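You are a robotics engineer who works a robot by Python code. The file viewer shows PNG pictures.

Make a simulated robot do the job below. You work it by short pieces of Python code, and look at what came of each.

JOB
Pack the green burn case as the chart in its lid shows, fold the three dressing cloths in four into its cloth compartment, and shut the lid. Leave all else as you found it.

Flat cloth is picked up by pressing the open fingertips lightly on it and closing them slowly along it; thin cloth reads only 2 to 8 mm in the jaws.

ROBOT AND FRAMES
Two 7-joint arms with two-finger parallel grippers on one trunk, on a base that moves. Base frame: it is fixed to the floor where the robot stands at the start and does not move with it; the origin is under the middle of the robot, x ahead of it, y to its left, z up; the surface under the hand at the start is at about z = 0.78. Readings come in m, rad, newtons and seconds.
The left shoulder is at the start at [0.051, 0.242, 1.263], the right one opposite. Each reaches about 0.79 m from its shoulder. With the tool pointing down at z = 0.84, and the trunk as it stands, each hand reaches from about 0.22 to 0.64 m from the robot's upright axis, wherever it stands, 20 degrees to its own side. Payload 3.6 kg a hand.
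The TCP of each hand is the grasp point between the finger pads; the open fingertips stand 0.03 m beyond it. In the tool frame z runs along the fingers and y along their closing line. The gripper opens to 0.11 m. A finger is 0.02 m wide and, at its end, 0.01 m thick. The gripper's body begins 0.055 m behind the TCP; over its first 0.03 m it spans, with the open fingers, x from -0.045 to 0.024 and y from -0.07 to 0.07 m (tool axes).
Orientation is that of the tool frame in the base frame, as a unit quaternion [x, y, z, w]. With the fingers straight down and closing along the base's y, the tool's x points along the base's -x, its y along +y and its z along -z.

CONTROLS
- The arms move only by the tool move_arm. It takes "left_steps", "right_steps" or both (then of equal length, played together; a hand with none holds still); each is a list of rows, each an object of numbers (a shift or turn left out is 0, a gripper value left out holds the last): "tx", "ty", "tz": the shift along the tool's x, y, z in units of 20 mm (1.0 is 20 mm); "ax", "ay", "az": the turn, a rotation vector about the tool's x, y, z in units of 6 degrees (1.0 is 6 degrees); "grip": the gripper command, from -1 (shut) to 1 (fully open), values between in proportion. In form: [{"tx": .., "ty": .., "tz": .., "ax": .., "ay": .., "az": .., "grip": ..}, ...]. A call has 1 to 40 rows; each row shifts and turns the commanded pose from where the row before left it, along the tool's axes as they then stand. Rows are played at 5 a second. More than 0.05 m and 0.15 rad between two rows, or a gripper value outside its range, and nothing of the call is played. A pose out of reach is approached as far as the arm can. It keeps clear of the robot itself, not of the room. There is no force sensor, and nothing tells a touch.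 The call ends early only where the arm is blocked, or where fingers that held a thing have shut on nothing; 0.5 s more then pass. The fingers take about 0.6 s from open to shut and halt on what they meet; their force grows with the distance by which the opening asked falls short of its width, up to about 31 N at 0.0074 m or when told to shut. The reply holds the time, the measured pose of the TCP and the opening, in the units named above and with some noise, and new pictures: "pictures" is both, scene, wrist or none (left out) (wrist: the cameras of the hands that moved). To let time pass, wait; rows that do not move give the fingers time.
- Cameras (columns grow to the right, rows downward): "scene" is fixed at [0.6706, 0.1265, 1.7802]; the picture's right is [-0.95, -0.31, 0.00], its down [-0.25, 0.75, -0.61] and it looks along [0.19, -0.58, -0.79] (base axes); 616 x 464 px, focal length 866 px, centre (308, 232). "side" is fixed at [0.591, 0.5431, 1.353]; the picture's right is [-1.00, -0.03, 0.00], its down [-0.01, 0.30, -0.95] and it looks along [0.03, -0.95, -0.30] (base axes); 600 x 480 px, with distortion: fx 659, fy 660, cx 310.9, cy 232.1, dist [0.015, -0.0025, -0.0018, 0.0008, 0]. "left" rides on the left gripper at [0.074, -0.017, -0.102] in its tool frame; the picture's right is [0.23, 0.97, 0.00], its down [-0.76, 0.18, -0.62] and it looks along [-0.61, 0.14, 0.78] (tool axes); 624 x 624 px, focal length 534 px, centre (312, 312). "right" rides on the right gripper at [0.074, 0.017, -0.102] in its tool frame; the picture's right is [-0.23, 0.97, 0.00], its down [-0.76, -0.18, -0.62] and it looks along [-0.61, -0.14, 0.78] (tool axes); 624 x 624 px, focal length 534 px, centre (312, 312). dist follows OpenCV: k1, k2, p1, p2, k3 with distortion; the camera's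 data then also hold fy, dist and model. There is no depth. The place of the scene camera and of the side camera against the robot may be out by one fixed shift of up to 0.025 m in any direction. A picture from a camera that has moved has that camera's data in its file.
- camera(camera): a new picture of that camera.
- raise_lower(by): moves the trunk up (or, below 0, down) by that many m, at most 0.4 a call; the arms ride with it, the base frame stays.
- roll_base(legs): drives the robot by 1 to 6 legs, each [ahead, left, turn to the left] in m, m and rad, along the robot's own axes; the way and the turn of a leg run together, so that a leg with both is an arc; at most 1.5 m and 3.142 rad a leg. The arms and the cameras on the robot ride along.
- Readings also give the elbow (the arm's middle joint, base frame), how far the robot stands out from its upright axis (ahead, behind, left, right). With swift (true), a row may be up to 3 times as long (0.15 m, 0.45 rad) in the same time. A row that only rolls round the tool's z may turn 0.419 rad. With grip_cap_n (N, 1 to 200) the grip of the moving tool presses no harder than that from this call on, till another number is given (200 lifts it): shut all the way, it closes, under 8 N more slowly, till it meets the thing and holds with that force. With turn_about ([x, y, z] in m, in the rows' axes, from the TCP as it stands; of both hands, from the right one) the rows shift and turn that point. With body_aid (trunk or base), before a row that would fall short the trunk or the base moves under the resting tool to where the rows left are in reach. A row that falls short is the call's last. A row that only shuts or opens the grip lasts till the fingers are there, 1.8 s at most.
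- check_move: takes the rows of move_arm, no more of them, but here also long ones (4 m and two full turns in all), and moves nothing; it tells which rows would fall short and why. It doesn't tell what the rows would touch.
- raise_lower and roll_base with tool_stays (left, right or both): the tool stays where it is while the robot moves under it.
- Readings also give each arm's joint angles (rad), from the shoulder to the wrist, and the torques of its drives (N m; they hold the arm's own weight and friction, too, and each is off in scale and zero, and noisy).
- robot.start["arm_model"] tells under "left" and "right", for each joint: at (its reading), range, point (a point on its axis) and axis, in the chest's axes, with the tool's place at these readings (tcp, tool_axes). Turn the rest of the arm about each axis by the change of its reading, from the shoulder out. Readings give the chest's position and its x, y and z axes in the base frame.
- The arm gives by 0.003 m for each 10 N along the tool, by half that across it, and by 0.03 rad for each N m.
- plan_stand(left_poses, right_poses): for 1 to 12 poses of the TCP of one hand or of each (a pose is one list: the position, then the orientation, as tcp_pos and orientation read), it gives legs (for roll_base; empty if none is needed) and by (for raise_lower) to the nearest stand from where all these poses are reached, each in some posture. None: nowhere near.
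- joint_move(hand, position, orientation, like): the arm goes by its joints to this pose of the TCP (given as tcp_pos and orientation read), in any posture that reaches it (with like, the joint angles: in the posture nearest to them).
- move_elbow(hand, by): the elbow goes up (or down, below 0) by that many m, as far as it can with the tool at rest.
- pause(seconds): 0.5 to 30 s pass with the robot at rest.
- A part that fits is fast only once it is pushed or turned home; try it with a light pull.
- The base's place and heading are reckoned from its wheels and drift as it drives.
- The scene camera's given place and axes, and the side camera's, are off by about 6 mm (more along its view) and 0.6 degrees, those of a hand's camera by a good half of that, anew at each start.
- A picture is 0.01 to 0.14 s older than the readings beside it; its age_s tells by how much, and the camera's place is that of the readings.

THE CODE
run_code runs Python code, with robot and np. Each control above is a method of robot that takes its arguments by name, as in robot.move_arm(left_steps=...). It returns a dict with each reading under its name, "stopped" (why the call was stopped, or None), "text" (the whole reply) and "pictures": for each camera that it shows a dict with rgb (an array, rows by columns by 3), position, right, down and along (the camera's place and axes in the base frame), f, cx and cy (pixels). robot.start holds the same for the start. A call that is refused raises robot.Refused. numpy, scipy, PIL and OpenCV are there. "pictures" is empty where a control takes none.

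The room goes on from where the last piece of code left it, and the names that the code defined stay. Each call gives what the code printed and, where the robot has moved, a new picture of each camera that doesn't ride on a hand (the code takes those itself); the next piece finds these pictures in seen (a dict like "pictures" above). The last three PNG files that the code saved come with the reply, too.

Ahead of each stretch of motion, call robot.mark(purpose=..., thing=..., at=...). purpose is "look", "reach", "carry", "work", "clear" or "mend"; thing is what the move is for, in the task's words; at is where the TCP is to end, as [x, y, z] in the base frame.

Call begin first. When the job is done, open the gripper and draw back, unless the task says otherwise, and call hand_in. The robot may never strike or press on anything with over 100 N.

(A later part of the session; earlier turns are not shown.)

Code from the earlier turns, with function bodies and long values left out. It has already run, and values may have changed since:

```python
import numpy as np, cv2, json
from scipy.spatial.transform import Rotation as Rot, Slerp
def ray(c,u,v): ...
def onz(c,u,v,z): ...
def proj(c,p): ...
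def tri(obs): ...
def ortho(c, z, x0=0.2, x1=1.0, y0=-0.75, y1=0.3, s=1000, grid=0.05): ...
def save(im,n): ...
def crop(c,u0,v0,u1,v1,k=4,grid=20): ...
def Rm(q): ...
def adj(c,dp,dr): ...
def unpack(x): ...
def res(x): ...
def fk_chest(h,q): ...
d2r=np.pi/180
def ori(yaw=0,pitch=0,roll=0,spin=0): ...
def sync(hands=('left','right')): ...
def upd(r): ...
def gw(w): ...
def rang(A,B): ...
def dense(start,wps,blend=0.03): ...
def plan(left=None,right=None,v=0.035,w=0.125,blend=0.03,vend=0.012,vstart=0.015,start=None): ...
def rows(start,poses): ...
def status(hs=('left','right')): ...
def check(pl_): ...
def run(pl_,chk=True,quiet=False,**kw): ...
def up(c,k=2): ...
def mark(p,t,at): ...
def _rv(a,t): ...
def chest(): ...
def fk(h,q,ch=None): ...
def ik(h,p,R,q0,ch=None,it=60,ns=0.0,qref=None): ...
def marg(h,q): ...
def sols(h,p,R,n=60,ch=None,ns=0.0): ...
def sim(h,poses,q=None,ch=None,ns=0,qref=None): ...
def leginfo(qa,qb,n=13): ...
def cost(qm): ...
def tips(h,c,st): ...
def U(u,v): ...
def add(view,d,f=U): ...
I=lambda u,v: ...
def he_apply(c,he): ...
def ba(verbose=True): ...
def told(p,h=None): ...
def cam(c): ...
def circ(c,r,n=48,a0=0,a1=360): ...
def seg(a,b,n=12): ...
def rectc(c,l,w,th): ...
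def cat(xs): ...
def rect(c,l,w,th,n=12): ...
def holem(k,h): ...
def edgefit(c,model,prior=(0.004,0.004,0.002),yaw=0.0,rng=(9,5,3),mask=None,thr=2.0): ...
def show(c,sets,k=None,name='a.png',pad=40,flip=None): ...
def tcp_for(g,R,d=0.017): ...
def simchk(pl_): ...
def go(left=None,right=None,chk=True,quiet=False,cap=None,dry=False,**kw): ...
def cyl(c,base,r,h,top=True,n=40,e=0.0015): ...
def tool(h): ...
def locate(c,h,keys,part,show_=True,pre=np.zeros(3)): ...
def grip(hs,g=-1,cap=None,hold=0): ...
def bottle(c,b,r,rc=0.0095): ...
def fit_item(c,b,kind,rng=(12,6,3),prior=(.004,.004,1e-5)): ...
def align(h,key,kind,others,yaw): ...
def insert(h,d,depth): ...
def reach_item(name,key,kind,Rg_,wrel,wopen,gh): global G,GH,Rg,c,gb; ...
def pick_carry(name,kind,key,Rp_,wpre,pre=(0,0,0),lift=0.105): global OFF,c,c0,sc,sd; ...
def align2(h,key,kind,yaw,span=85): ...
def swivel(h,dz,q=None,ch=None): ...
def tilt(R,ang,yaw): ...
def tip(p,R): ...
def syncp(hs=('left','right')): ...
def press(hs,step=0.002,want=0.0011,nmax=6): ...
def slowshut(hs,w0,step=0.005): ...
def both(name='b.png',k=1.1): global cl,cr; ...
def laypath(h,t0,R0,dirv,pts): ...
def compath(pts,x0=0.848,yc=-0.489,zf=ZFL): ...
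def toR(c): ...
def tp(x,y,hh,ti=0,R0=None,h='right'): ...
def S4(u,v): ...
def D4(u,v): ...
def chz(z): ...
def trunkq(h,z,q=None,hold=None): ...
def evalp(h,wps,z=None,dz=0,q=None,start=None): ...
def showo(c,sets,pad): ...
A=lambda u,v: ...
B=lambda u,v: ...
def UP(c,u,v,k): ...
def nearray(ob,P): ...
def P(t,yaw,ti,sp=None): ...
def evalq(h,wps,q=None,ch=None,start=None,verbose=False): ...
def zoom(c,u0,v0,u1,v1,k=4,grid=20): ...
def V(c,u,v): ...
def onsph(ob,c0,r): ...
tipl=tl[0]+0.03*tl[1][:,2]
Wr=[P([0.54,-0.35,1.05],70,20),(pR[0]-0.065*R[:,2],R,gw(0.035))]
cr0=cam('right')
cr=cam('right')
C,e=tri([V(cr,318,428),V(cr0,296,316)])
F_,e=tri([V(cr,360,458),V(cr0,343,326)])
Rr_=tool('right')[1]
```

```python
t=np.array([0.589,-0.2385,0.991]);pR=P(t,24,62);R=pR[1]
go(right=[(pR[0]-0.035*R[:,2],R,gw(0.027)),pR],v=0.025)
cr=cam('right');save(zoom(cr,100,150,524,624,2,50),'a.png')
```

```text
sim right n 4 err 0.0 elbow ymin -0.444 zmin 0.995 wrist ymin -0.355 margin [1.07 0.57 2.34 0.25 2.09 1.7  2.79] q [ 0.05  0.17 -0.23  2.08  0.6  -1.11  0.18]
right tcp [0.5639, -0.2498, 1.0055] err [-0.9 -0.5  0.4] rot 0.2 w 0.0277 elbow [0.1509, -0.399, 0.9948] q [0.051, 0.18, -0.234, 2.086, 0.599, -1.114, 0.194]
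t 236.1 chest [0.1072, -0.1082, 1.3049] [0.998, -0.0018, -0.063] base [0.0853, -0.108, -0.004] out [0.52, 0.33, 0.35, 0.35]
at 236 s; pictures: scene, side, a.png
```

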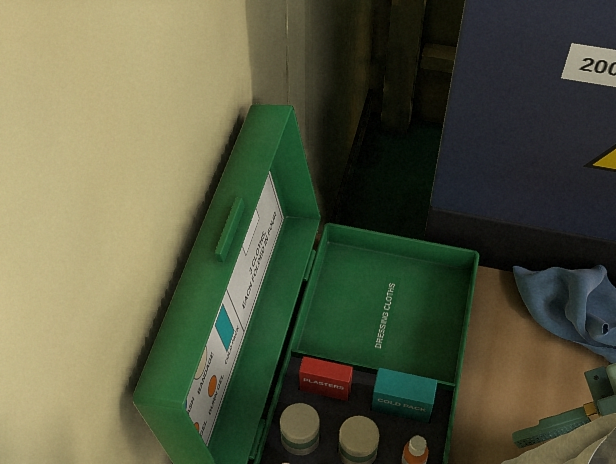

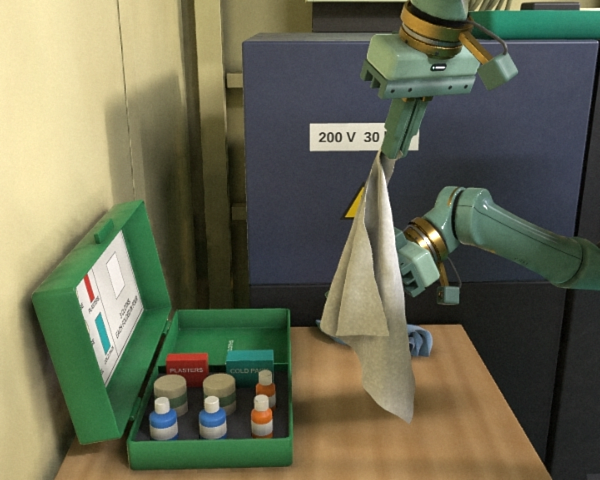

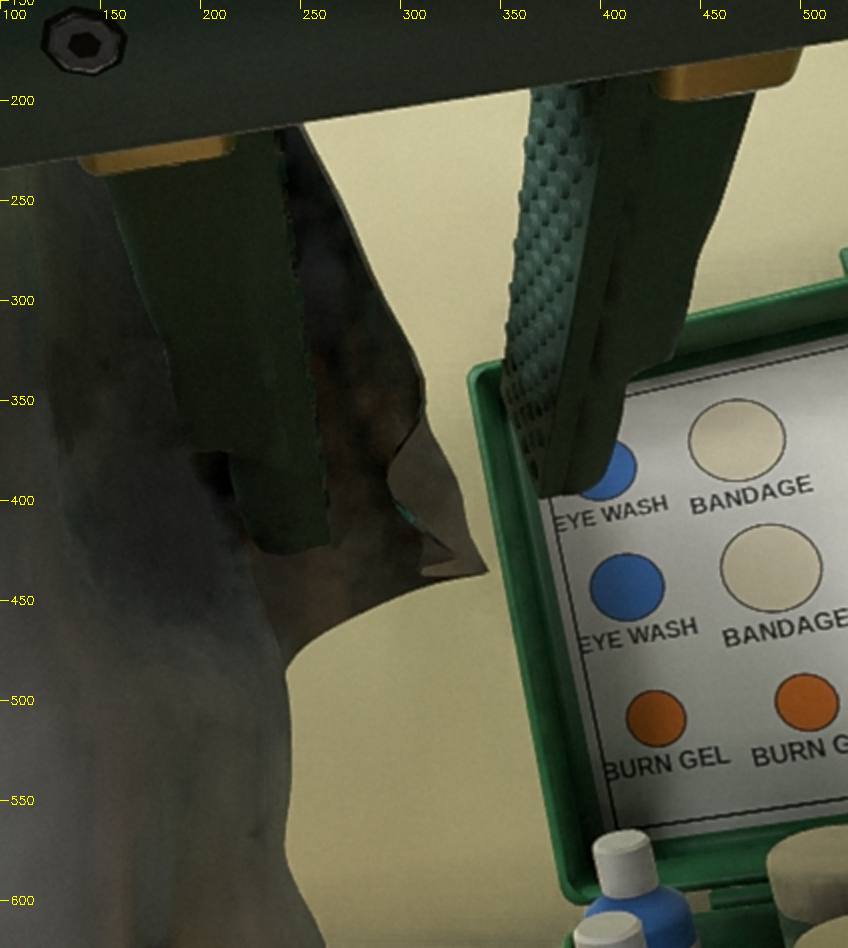

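```python
pt,Rt=tool('right')
print('pred',624-proj(cr,C),624-proj(cr,F_))
for s in (-0.01,0.01):
    print([ (624-proj(cr,pt+Rt@np.array([s,0,z]))).round(0) for z in (0.0,0.01,0.02,0.03)])
save(zoom(cr,220,300,400,480,6),'a.png')
cl=cam('left');save(up(cl,1.6),'b.png')
```

```text
pred [295.0516 382.4166] [341.9876 432.6124]
[array([300., 284.]), array([300., 309.]), array([301., 332.]), array([302., 352.])]
[array([318., 348.]), array([318., 371.]), array([318., 392.]), array([318., 411.])]
at 237 s; pictures: a.png, b.png
```

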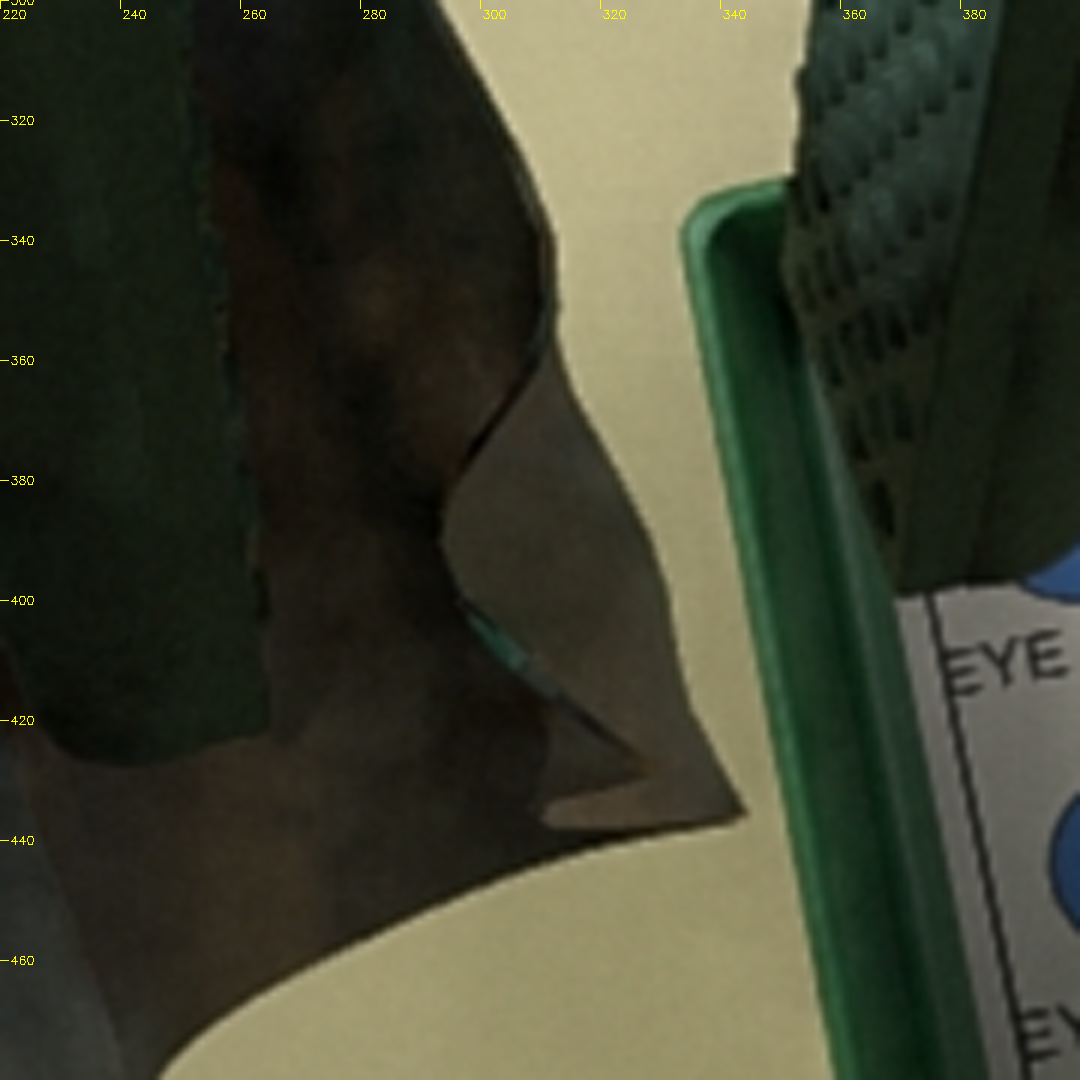

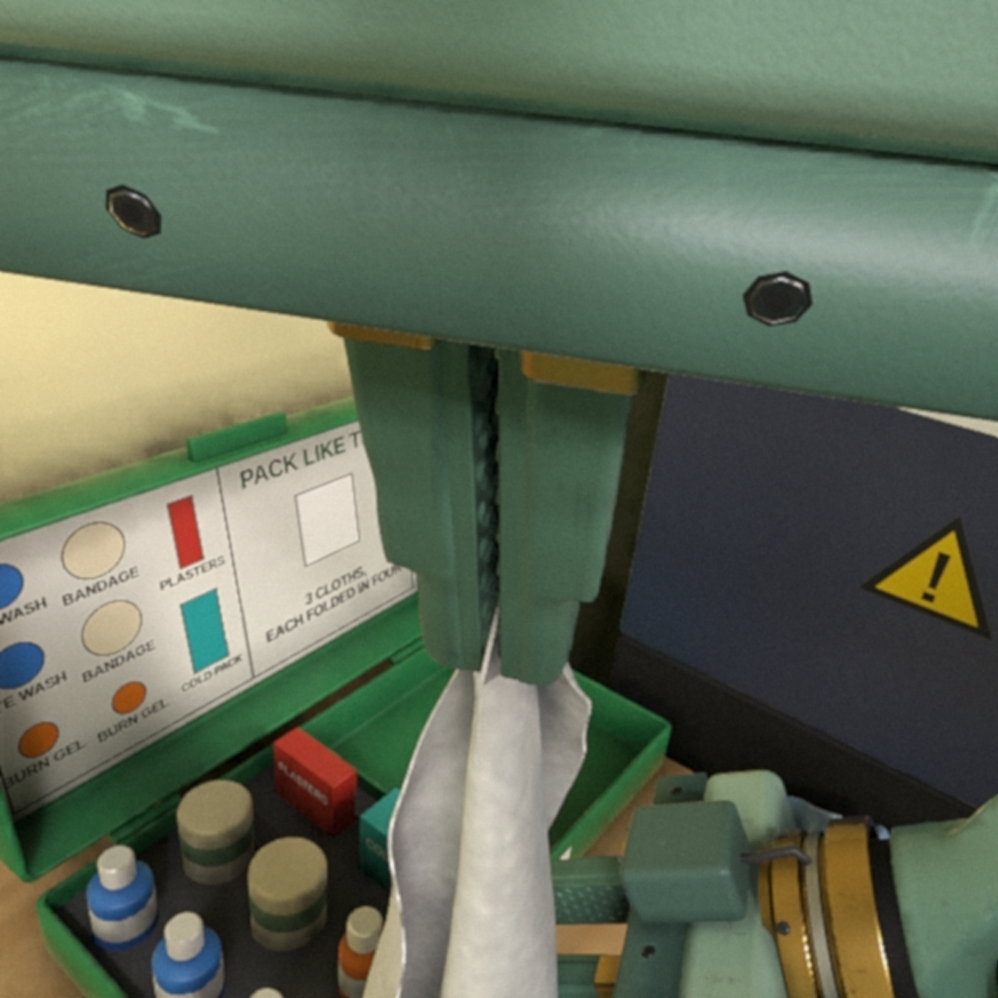

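```python
grip('right',-1)
cr=cam('right');save(zoom(cr,100,150,524,624,2,50),'a.png')
# plan the spread
yc=-0.27
def hold2(x,z,half=0.12,yc=-0.27,pitch=0,lean=0,yaw=0):
    """both hands on the top corners; lean = fingers lean inwards; pitch = fingers forward"""
    o={};Rz=Rot.from_euler('z',yaw*d2r).as_matrix()
    for h,s in(('left',1),('right',-1)):
        R=Rz@tilt(tilt(ori(-90*s),lean,-90*s),pitch,0)
        t=np.array([x,yc,z+(0.003 if s>0 else -0.003)])+Rz@np.array([0,s*half,0]);o[h]=(tip(t,R),R)
    return o
for pitch in (0,20,35):
  for lean in (10,25):
    H=hold2(0.47,1.10,0.11,pitch=pitch,lean=lean)
    print(pitch,lean);evalq('left',[H['left']]);evalq('right',[H['right']])
```

```text
grip [0.0019] t 237.6 None
0 10
left err 0.0 elbow min [0.406 0.157 1.387] end [0.428 0.157 1.387] wrist ymin -0.122 marg [0.87 0.57 0.72 0.75 0.65 1.52 2.34] q [ 1.93  0.17 -1.84  1.76  2.21 -1.34  0.32]
right err 0.0 elbow min [ 0.162 -0.604  1.001] end [ 0.278 -0.604  1.202] wrist ymin -0.419 marg [1.24 0.66 1.91 0.32 0.49 0.51 2.77] q [ 0.92  1.01 -0.65  2.1   2.37 -2.35  0.22]
0 25
left err 0.0 elbow min [0.406 0.191 1.354] end [0.425 0.214 1.354] wrist ymin -0.086 marg [0.87 0.68 0.77 0.62 0.69 1.69 2.34] q [ 1.82  0.35 -1.78  1.9   2.02 -1.1   0.23]
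right err 0.0 elbow min [ 0.16  -0.618  1.002] end [ 0.243 -0.618  1.191] wrist ymin -0.473 marg [1.23 0.67 2.12 0.34 0.51 0.79 2.82] q [ 0.7   1.07 -0.44  2.04  2.35 -2.07 -0.11]
20 10
left err 0.0 elbow min [0.403 0.14  1.429] end [0.414 0.14  1.429] wrist ymin -0.122 marg [0.85 0.51 0.61 0.5  0.72 1.66 2.31] q [ 2.08  0.11 -1.96  2.01  1.76 -1.21  0.69]
right err 0.0 elbow min [ 0.158 -0.618  1.   ] end [ 0.227 -0.618  1.178] wrist ymin -0.418 marg [1.23 0.65 2.22 0.13 0.94 0.79 2.82] q [ 0.57  1.07 -0.35  2.38  1.92 -2.07  0.03]
20 25
left err 0.0 elbow min [0.404 0.191 1.389] end [0.42  0.204 1.389] wrist ymin -0.087 marg [0.86 0.68 0.64 0.38 0.75 1.71 2.31] q [ 1.95  0.32 -1.92  2.14  1.46 -1.02  0.64]
right err 0.0 elbow min [ 0.156 -0.637  1.001] end [ 0.182 -0.637  1.191] wrist ymin -0.473 marg [1.22 0.66 2.33 0.22 0.9  1.21 2.6 ] q [ 0.3   1.18 -0.11  2.29  1.96 -1.65 -0.4 ]
35 10
left err 0.0 elbow min [0.401 0.104 1.446] end [0.401 0.104 1.453] wrist ymin -0.122 marg [0.79 0.39 0.51 0.36 0.75 1.59 1.93] q [ 2.18 -0.01 -2.06  2.15  1.46 -1.27  1.08]
right err 0.024 elbow min [ 0.154 -0.625  0.999] end [ 0.176 -0.625  1.162] wrist ymin -0.428 marg [1.21 0.64 2.33 0.02 1.35 1.07 2.83] q [ 0.21  1.09 -0.11  2.49  1.51 -1.8  -0.14]
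35 25
left err 0.0 elbow min [0.402 0.18  1.403] end [0.421 0.18  1.403] wrist ymin -0.089 marg [0.84 0.64 0.54 0.24 0.78 1.68 1.99] q [ 2.    0.23 -2.02  2.27  1.1  -1.18  1.01]
right err 0.0 elbow min [ 0.131 -0.644  1.   ] end [ 0.131 -0.644  1.195] wrist ymin -0.473 marg [1.   0.65 2.33 0.08 1.24 1.58 2.41] q [-0.15  1.21  0.21  2.43  1.63 -1.29 -0.59]
at 238 s; pictures: scene, side, a.png
```

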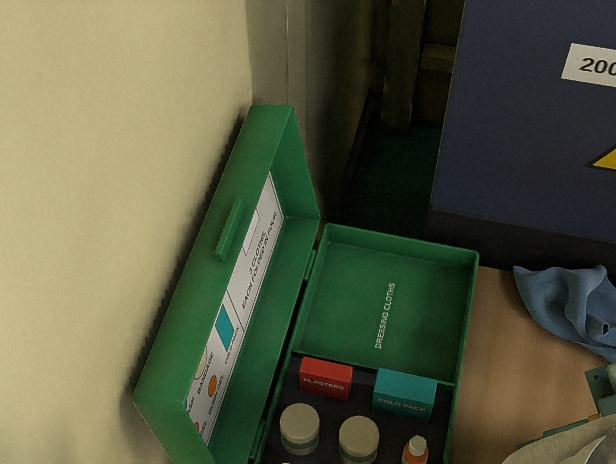

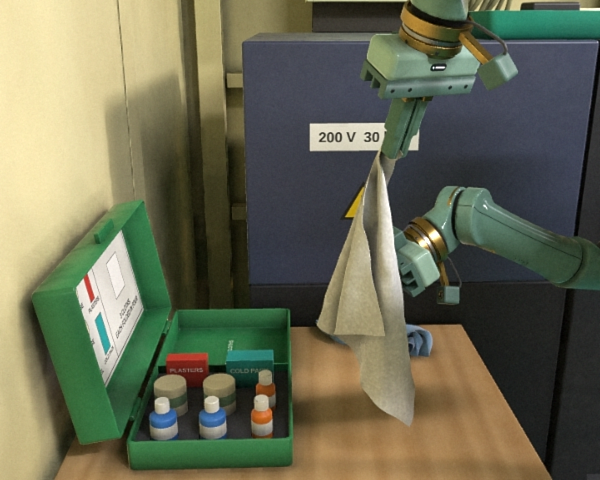

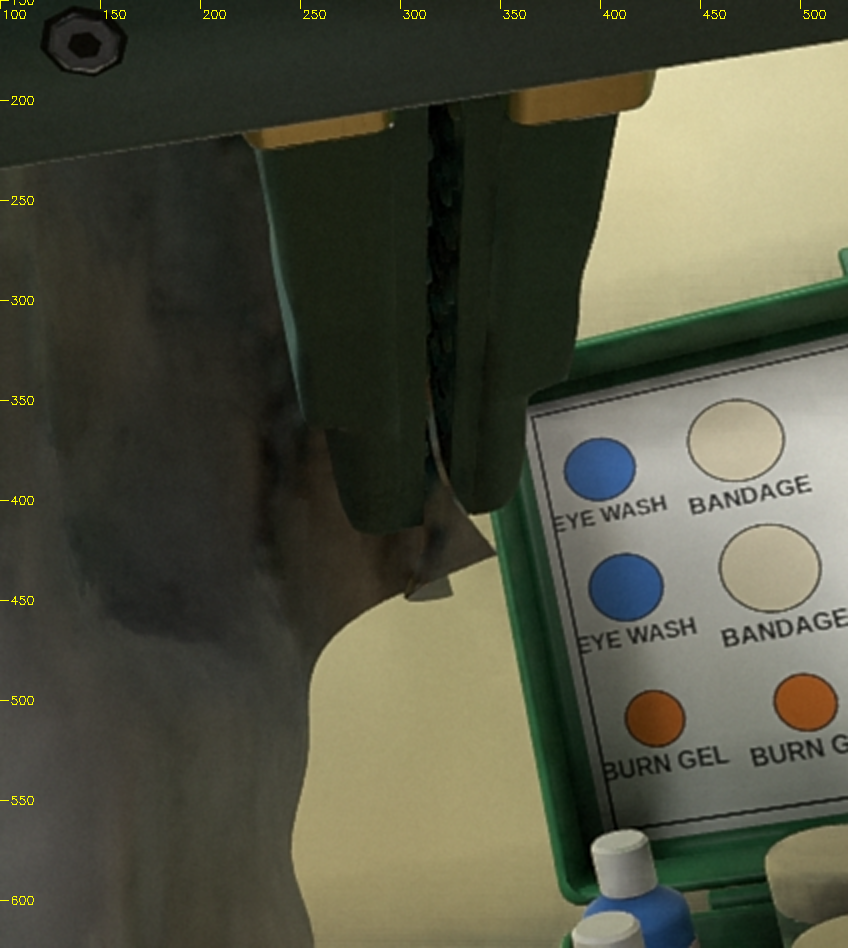

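```python
ZT=0.783
def fold1path(x0,yc,half,yaw=4.0,lean=0):
    e=np.array([np.cos(yaw*d2r),np.sin(yaw*d2r)])
    pts=[(-0.02,0.29,-8),(0.04,0.235,0),(0.165,0.115,12),(0.10,0.085,25),(0.02,0.014,35)]
    return [hold2(x0+s*e[0],ZT+h,half,yc+s*e[1],pitch=pt,lean=lean,yaw=yaw) for s,h,pt in pts]
for yc in (-0.24,-0.22):
  for x0 in (0.45,):
    Hs=[hold2(0.52,1.085,0.105,yc,pitch=0,lean=5)]+fold1path(x0,yc,0.12)
    for dz in (0,):
        print(yc,x0,dz)
        for h in ('left','right'):
            for n in (1,2,4,6): evalq(h,[H[h] for H in Hs[:n]])
```

```text
-0.24 0.45 0
left err 0.0 elbow min [0.407 0.152 1.373] end [0.432 0.152 1.373] wrist ymin -0.116 marg [0.87 0.55 0.69 0.8  0.6  1.41 2.36] q [ 1.88  0.15 -1.87  1.57  2.27 -1.46  0.2 ]
left err 0.0 elbow min [0.407 0.153 1.378] end [0.428 0.153 1.389] wrist ymin -0.12 marg [0.87 0.55 0.64 0.68 0.5  1.41 2.36] q [ 1.94  0.15 -1.92  1.83  2.36 -1.42  0.44]
left err 0.0 elbow min [0.407 0.109 1.254] end [0.435 0.109 1.254] wrist ymin -0.12 marg [0.87 0.41 0.49 0.73 0.5  1.41 2.36] q [ 1.52  0.01 -2.08  1.17  1.75 -1.18  0.11]
left err 0.0002 elbow min [0.407 0.06  1.188] end [0.409 0.06  1.188] wrist ymin -0.128 marg [0.87 0.23 0.13 0.73 0.51 1.41 1.72] q [ 1.32 -0.18 -2.44  1.57  1.01 -1.45  1.28]
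right err 0.0 elbow min [ 0.168 -0.557  1.002] end [ 0.333 -0.557  1.192] wrist ymin -0.377 marg [1.26 0.66 1.75 0.38 0.56 0.38 2.68] q [ 1.05  0.79 -0.81  1.91  2.3  -2.48  0.32]
right err 0.0 elbow min [ 0.168 -0.588  1.002] end [ 0.308 -0.588  1.213] wrist ymin -0.377 marg [1.26 0.66 1.6  0.38 0.38 0.36 2.56] q [ 1.09  0.94 -0.97  2.13  2.48 -2.5   0.44]
right err 0.0001 elbow min [ 0.167 -0.582  1.002] end [ 0.308 -0.451  1.07 ] wrist ymin -0.377 marg [1.26 0.65 1.62 0.38 0.41 0.36 2.4 ] q [ 0.64  0.37 -0.5   1.43  1.14 -1.95 -0.61]
right err 0.0001 elbow min [ 0.111 -0.582  1.002] end [ 0.111 -0.513  1.037] wrist ymin -0.377 marg [1.06 0.65 1.61 0.38 0.4  0.36 2.37] q [-0.09  0.6  -0.5   1.88  0.36 -1.09 -0.62]
-0.22 0.45 0
left err 0.0 elbow min [0.406 0.171 1.374] end [0.43  0.171 1.374] wrist ymin -0.096 marg [0.87 0.61 0.69 0.79 0.61 1.41 2.36] q [ 1.89  0.21 -1.88  1.63  2.26 -1.45  0.19]
left err 0.0 elbow min [0.406 0.172 1.379] end [0.426 0.172 1.39 ] wrist ymin -0.1 marg [0.87 0.61 0.63 0.63 0.52 1.41 2.36] q [ 1.95  0.21 -1.93  1.89  2.35 -1.42  0.43]
left err 0.0 elbow min [0.406 0.129 1.256] end [0.437 0.129 1.256] wrist ymin -0.1 marg [0.87 0.47 0.5  0.67 0.52 1.41 2.36] q [ 1.52  0.07 -2.07  1.23  1.72 -1.18  0.12]
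left err 0.0002 elbow min [0.406 0.085 1.182] end [0.412 0.085 1.182] wrist ymin -0.108 marg [0.87 0.31 0.15 0.67 0.52 1.38 1.73] q [ 1.3  -0.09 -2.41  1.63  0.96 -1.49  1.28]
right err 0.0 elbow min [ 0.168 -0.545  1.002] end [ 0.343 -0.545  1.19 ] wrist ymin -0.364 marg [1.26 0.65 1.72 0.38 0.56 0.37 2.62] q [ 1.07  0.74 -0.84  1.91  2.3  -2.49  0.38]
right err 0.0 elbow min [ 0.168 -0.576  1.002] end [ 0.322 -0.576  1.21 ] wrist ymin -0.364 marg [1.26 0.65 1.56 0.38 0.38 0.36 2.5 ] q [ 1.12  0.88 -1.    2.13  2.49 -2.5   0.51]
right err 0.0001 elbow min [ 0.168 -0.57   1.001] end [ 0.312 -0.439  1.068] wrist ymin -0.364 marg [1.26 0.65 1.59 0.38 0.41 0.36 2.43] q [ 0.65  0.34 -0.52  1.43  1.12 -1.96 -0.57]
right err 0.0001 elbow min [ 0.119 -0.57   1.001] end [ 0.119 -0.507  1.033] wrist ymin -0.364 marg [1.1  0.65 1.57 0.38 0.4  0.35 2.43] q [-0.06  0.58 -0.56  1.89  0.33 -1.13 -0.55]
at 238 s; pictures: none, as the robot has not moved
```

```python
H=hold2(0.50,1.085,0.108,-0.228,pitch=-3,lean=4,yaw=4)
mark('mend','white dressing cloth',H['right'][0])
go(left=[H['left']],right=[H['right']],v=0.025)
upd(robot.pause(seconds=0.6))
sd=cam('side');sc=cam('scene');both('b.png',1.3);save(crop(sd,300,150,520,480,k=3),'a.png')
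```

```text
sim left n 13 err 0.0002 elbow ymin 0.166 zmin 1.381 wrist ymin -0.104 margin [0.86 0.6  0.67 0.79 0.56 1.42 2.33] q [ 1.91  0.19 -1.89  1.68  2.31 -1.45  0.3 ]
 sim right n 13 err 0.0 elbow ymin -0.554 zmin 1.002 wrist ymin -0.371 margin [1.26 0.65 1.68 0.38 0.48 0.36 2.67] q [ 1.11  0.78 -0.89  1.91  2.38 -2.51  0.34]
left tcp [0.4933, -0.1185, 1.1188] err [-0.6 -0.4  0.9] rot 0.1 w 0.0015 elbow [0.4291, 0.1662, 1.3801] q [1.913, 0.195, -1.885, 1.684, 2.306, -1.457, 0.316]
right tcp [0.5081, -0.3379, 1.1123] err [-1.1 -0.2  0.4] rot 0.5 w 0.0019 elbow [0.3409, -0.558, 1.2089] q [1.147, 0.801, -0.939, 1.918, 2.374, -2.45, 0.312]
t 242.0 chest [0.1079, -0.1086, 1.3044] [0.998, -0.0018, -0.0633] base [0.0853, -0.108, -0.004] out [0.49, 0.33, 0.33, 0.53]
at 244 s; pictures: scene, side, b.png, a.png
```

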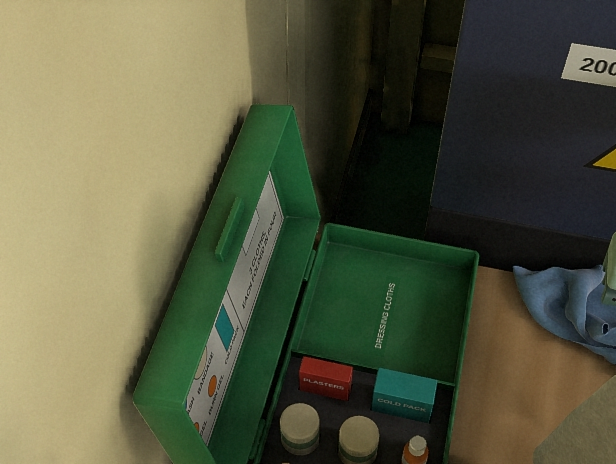

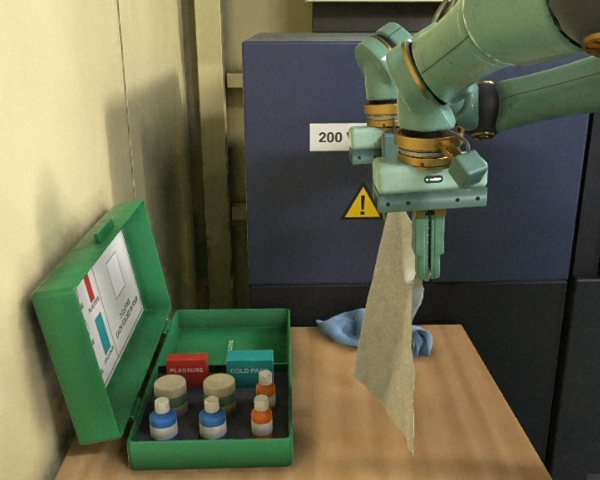

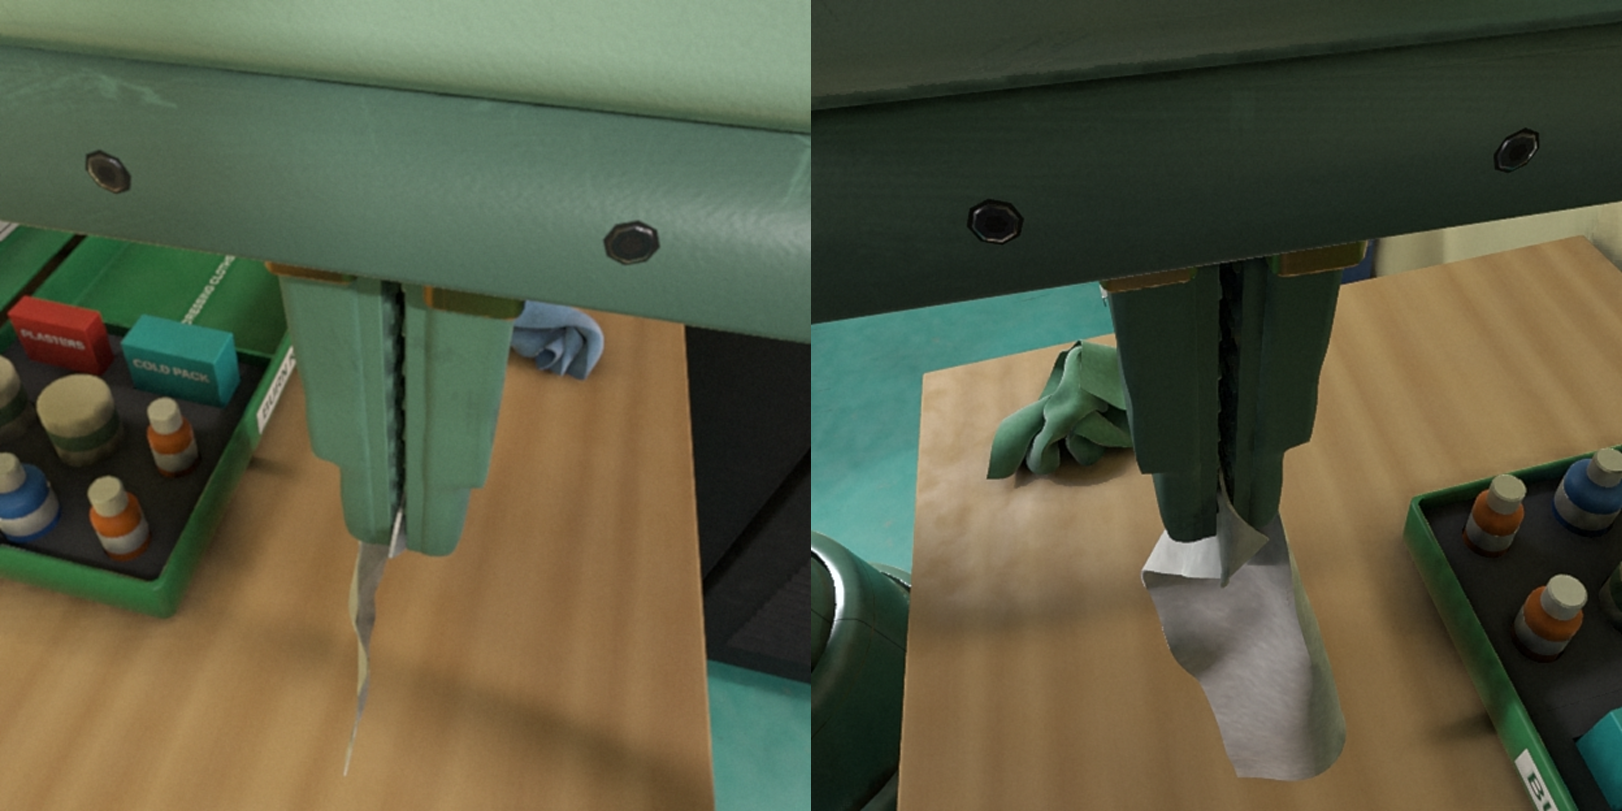

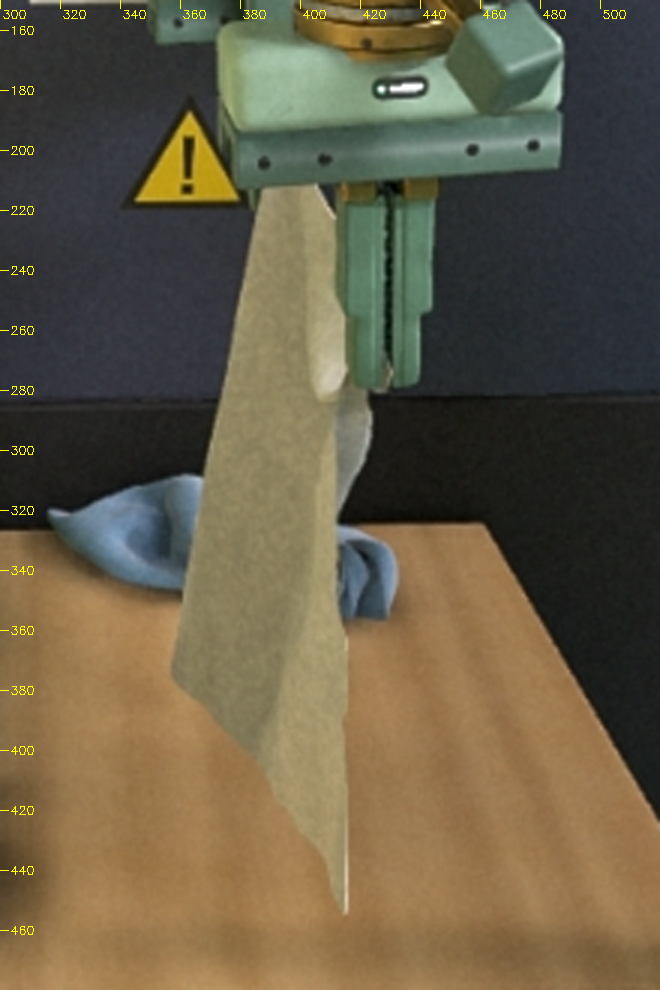

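```python
def tips(h): p,R=tool(h);return p+0.03*R[:,2]
BL,e=tri([V(cl,346/1.3,776/1.3),(sd,415,455)]);print(BL,e,np.linalg.norm(BL-tips('left')),tips('left'),tips('right'))
print(tri([V(cr,(1238-811)/1.3,776/1.3),(sd,400,395)]), proj(sd,onsph(V(cr,(1238-811)/1.3,776/1.3),tips('right'),0.26)[1]),onsph(V(cr,(1238-811)/1.3,776/1.3),tips('right'),0.26))
save(zoom(cr,220,340,440,624,4),'a.png');save(crop(sc,500,340,616,464,6),'c.png')
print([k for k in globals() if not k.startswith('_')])
```

```text
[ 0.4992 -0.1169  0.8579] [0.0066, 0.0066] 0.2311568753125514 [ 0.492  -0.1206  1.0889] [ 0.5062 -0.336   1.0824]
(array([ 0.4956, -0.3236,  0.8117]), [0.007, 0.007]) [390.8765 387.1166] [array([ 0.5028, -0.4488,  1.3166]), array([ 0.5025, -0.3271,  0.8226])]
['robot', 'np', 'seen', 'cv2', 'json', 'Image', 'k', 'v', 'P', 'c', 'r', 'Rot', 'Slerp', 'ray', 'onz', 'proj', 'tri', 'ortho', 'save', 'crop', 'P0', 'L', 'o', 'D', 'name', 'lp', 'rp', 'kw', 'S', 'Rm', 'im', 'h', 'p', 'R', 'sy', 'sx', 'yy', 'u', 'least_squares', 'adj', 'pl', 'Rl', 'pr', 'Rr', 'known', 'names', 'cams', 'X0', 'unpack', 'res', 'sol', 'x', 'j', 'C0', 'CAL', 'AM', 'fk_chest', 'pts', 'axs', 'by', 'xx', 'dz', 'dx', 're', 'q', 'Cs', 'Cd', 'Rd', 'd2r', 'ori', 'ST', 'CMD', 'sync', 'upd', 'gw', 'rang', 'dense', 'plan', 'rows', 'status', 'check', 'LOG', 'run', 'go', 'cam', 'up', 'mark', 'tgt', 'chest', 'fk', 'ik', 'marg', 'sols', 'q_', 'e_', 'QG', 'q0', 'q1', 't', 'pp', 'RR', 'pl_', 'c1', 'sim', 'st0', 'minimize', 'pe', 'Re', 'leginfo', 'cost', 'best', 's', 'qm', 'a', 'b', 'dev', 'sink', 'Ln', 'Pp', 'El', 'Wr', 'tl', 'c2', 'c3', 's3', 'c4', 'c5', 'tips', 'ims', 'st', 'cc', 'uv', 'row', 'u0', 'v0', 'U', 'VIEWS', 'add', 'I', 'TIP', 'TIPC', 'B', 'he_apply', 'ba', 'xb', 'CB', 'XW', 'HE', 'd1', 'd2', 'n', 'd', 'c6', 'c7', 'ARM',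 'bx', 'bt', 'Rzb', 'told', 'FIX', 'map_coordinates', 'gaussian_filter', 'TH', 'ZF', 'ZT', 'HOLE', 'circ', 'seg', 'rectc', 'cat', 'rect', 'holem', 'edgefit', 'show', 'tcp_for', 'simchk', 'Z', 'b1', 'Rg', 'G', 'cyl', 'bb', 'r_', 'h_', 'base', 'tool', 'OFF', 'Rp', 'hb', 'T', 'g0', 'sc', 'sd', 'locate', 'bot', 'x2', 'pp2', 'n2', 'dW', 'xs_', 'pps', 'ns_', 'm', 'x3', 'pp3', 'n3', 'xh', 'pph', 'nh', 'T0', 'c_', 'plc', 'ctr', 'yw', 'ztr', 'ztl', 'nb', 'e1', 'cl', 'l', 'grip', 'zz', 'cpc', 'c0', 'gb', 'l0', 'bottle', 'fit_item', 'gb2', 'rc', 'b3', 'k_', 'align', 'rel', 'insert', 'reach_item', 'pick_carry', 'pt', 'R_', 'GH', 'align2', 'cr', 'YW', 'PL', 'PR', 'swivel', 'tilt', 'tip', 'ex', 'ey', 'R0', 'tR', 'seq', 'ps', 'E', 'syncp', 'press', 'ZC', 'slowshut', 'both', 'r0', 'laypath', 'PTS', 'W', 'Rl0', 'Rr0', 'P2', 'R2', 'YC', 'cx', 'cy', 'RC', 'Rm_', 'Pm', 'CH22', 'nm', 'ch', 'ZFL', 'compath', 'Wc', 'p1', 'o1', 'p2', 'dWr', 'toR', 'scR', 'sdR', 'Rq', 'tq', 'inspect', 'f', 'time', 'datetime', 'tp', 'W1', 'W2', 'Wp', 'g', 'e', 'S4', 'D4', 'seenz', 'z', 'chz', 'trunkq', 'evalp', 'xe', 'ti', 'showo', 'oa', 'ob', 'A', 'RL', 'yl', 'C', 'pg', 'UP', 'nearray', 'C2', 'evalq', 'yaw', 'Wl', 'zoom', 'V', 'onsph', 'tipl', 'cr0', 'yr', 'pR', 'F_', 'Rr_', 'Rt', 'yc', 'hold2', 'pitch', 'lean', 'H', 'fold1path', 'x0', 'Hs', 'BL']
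at 244 s; pictures: a.png, c.png
```

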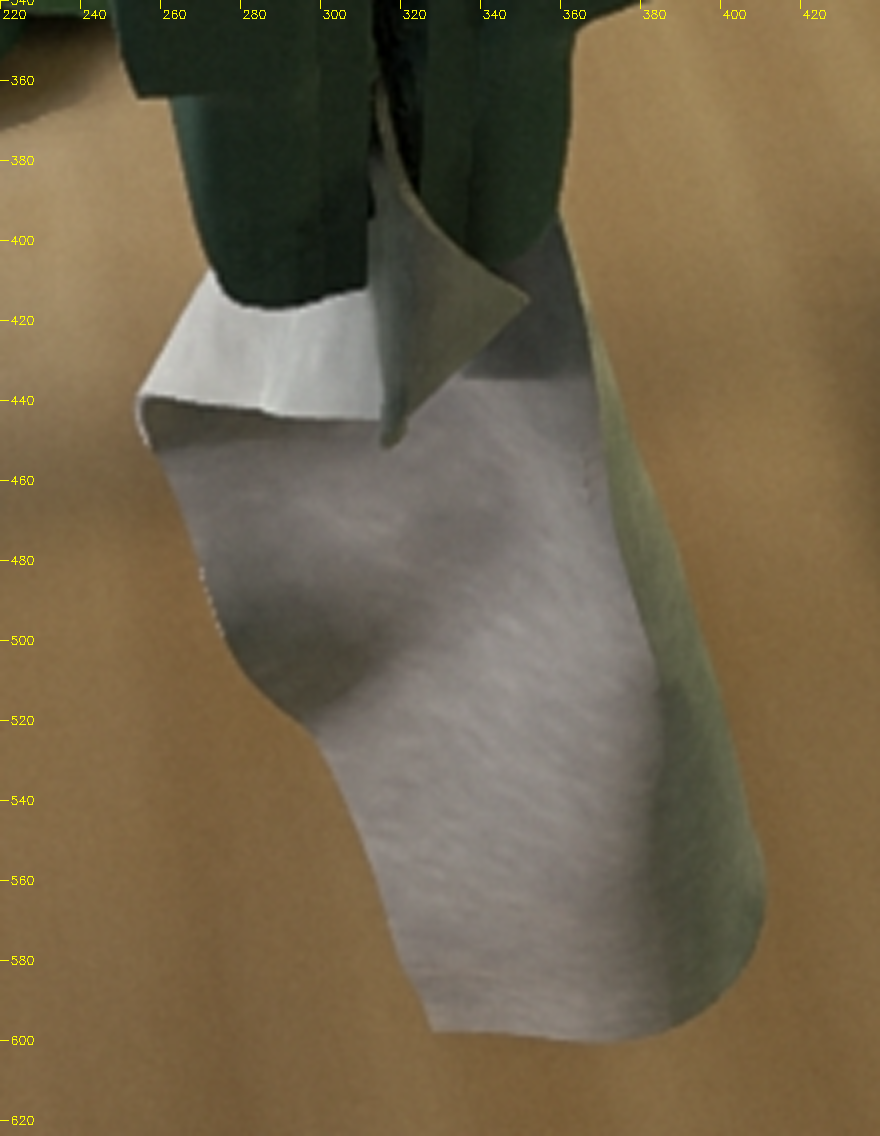

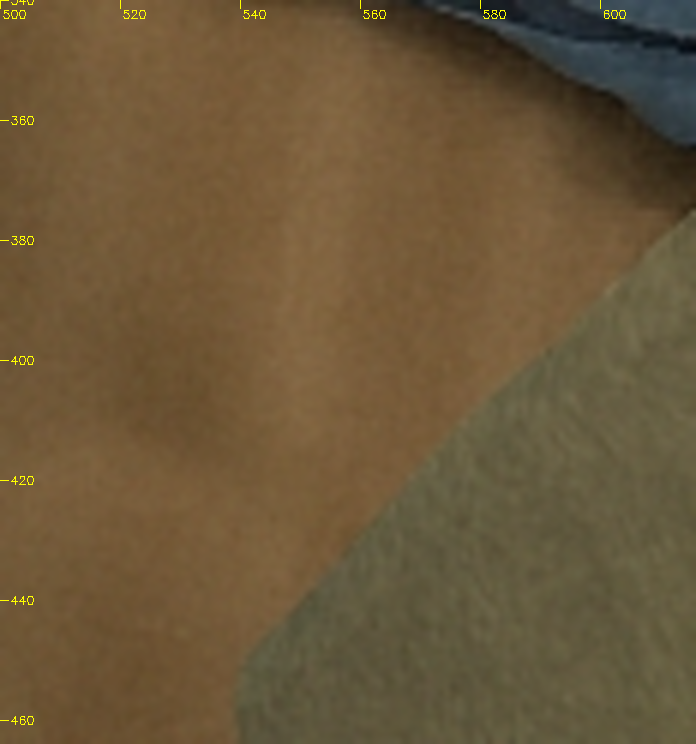

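```python
cl=cam('left');cr=cam('right');sd=cam('side');sc=cam('scene')
print('bulge',tri([(sc,538,456),(sd,357,375)]),tri([V(cr,410,575),(sd,357,375)]),tri([V(cr,410,575),(sc,538,456)]))
for z in (0.80,0.82,0.84,0.86): print(z,'L',onz(*V(cl,346/1.3,776/1.3),z).round(3),'side',onz(sd,415,455,z).round(3),'R',onz(*V(cr,328,597),z).round(3))
save(zoom(cl,200,340,400,624,4),'a.png');save(zoom(cr,220,340,440,624,4),'b.png');save(crop(sd,340,200,460,470,k=4),'c.png')
```

```text
bulge (array([ 0.555 , -0.3188,  0.8471]), [0.0001, 0.0001]) (array([ 0.555 , -0.3286,  0.8416]), [0.0006, 0.0006]) (array([ 0.555 , -0.3261,  0.8337]), [0.0018, 0.0018])
0.8 L [ 0.511 -0.132  0.8  ] side [ 0.481 -0.193  0.8  ] R [ 0.502 -0.321  0.8  ]
0.82 L [ 0.509 -0.127  0.82 ] side [ 0.485 -0.166  0.82 ] R [ 0.502 -0.326  0.82 ]
0.84 L [ 0.507 -0.123  0.84 ] side [ 0.489 -0.139  0.84 ] R [ 0.502 -0.331  0.84 ]
0.86 L [ 0.505 -0.118  0.86 ] side [ 0.494 -0.111  0.86 ] R [ 0.502 -0.336  0.86 ]
at 245 s; pictures: a.png, b.png, c.png
```

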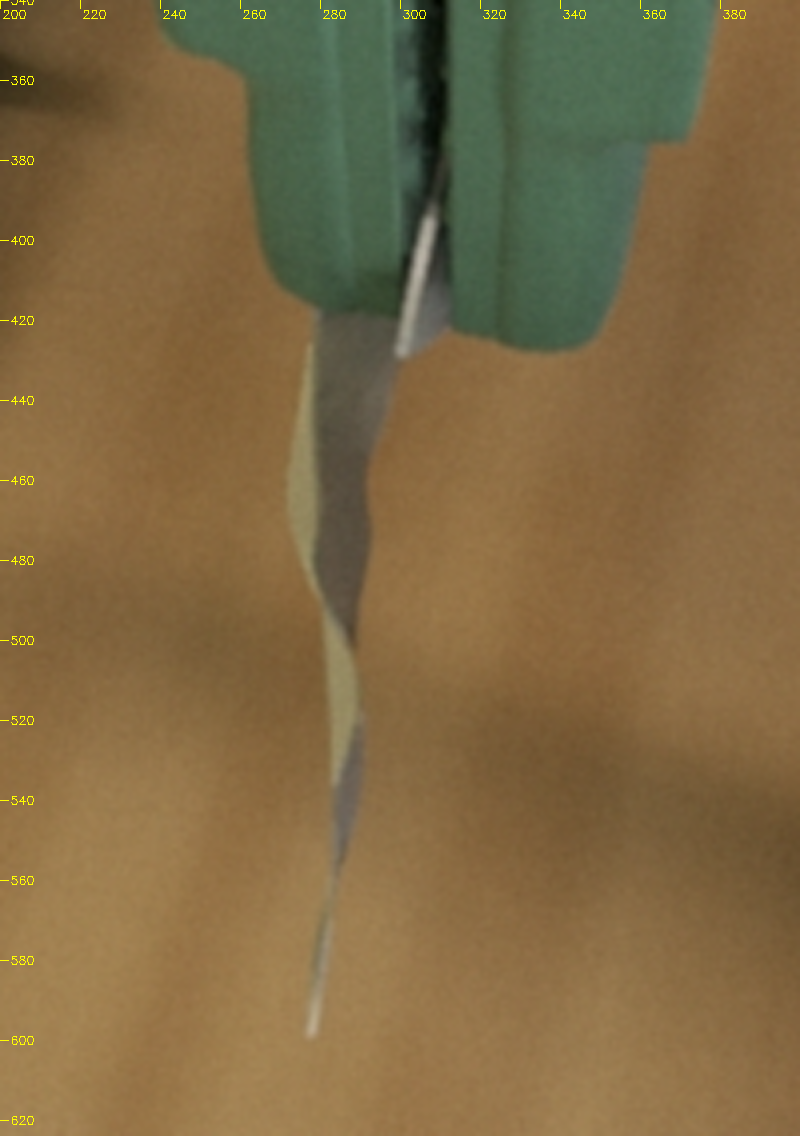

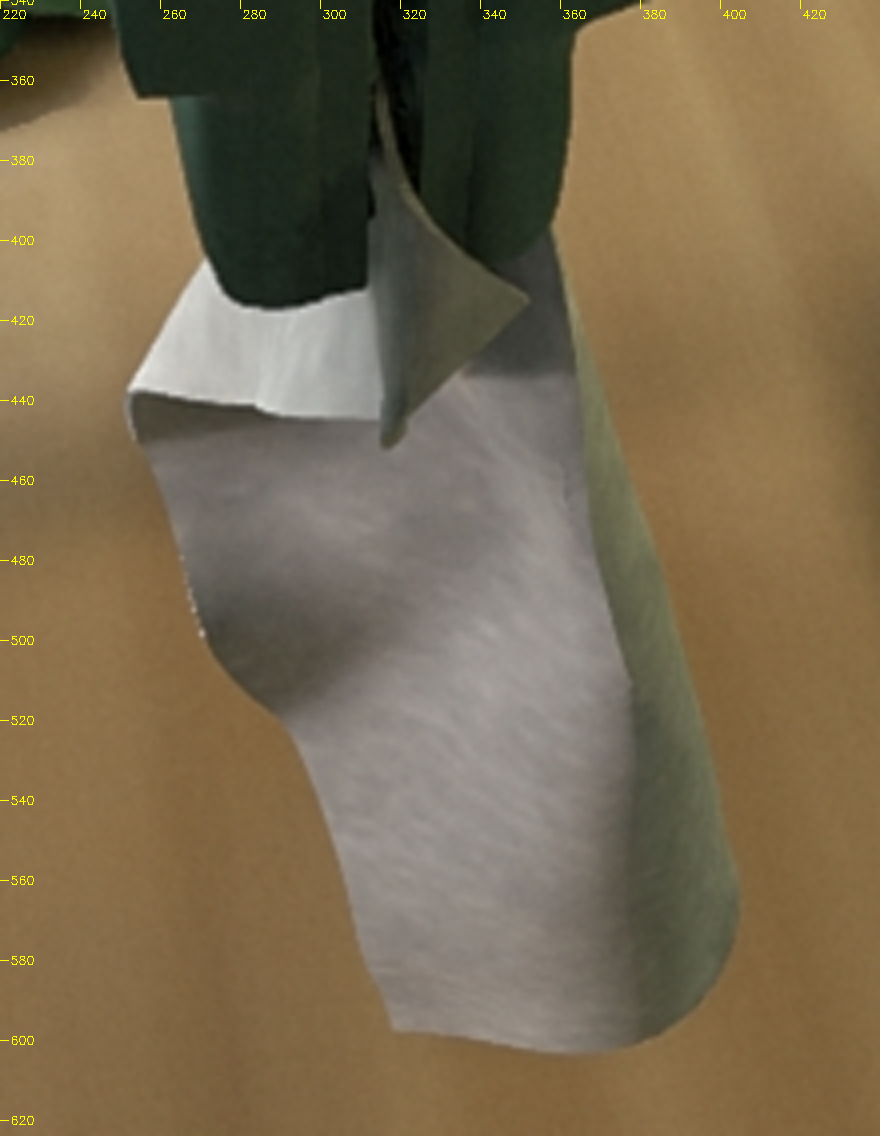

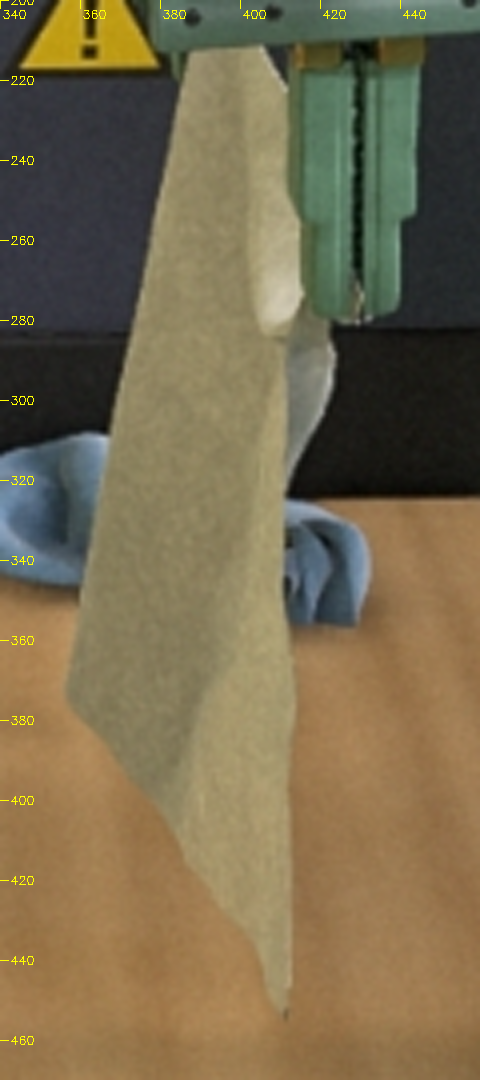

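```python
def hold2(x,z,half=0.12,yc=-0.27,pitch=0,lean=0,yaw=0):
    o={};Rz=Rot.from_euler('z',yaw*d2r).as_matrix();ln=lean if np.ndim(lean) else (lean,lean)
    for (h,s),l_ in zip((('left',1),('right',-1)),ln):
        R=Rz@tilt(tilt(ori(-90*s),l_,-90*s),pitch,0)
        t=np.array([x,yc,z+(0.003 if s>0 else -0.003)])+Rz@np.array([0,s*half,0]);o[h]=(tip(t,R),R)
    return o
H=hold2(0.475,1.065,0.122,-0.235,pitch=-3,lean=(0,-22),yaw=4)
go(left=[H['left']],right=[H['right']],v=0.02)
upd(robot.pause(seconds=0.5))
cl=cam('left');cr=cam('right');sd=cam('side');sc=cam('scene')
save(np.hstack([zoom(cl,180,300,420,624,3),zoom(cr,180,300,460,624,3)]),'a.png');save(crop(sd,340,180,500,480,k=3),'c.png')
```

```text
sim left n 4 err 0.0001 elbow ymin 0.158 zmin 1.38 wrist ymin -0.112 margin [1.05 0.57 0.63 0.76 0.57 1.41 2.61] q [ 1.92  0.17 -1.93  1.76  2.27 -1.45  0.4 ]
 sim right n 4 err 0.0 elbow ymin -0.555 zmin 1.218 wrist ymin -0.331 margin [1.54 1.14 1.12 0.5  0.43 0.21 2.31] q [ 1.42  0.74 -1.44  2.01  2.43 -2.66  0.69]
left tcp [0.4677, -0.1142, 1.0988] err [-0.4 -1.   0.8] rot 0.2 w 0.0015 elbow [0.4291, 0.1559, 1.3851] q [1.932, 0.161, -1.946, 1.758, 2.281, -1.429, 0.391]
right tcp [0.483, -0.3442, 1.0907] err [-1.2  1.2  0.9] rot 0.3 w 0.0019 elbow [0.3762, -0.5389, 1.2819] q [1.55, 0.738, -1.592, 2.012, 2.34, -2.452, 0.56]
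t 246.1 chest [0.1078, -0.1088, 1.3045] [0.998, -0.0018, -0.0632] base [0.0853, -0.108, -0.004] out [0.46, 0.33, 0.32, 0.49]
at 248 s; pictures: scene, side, a.png, c.png
```

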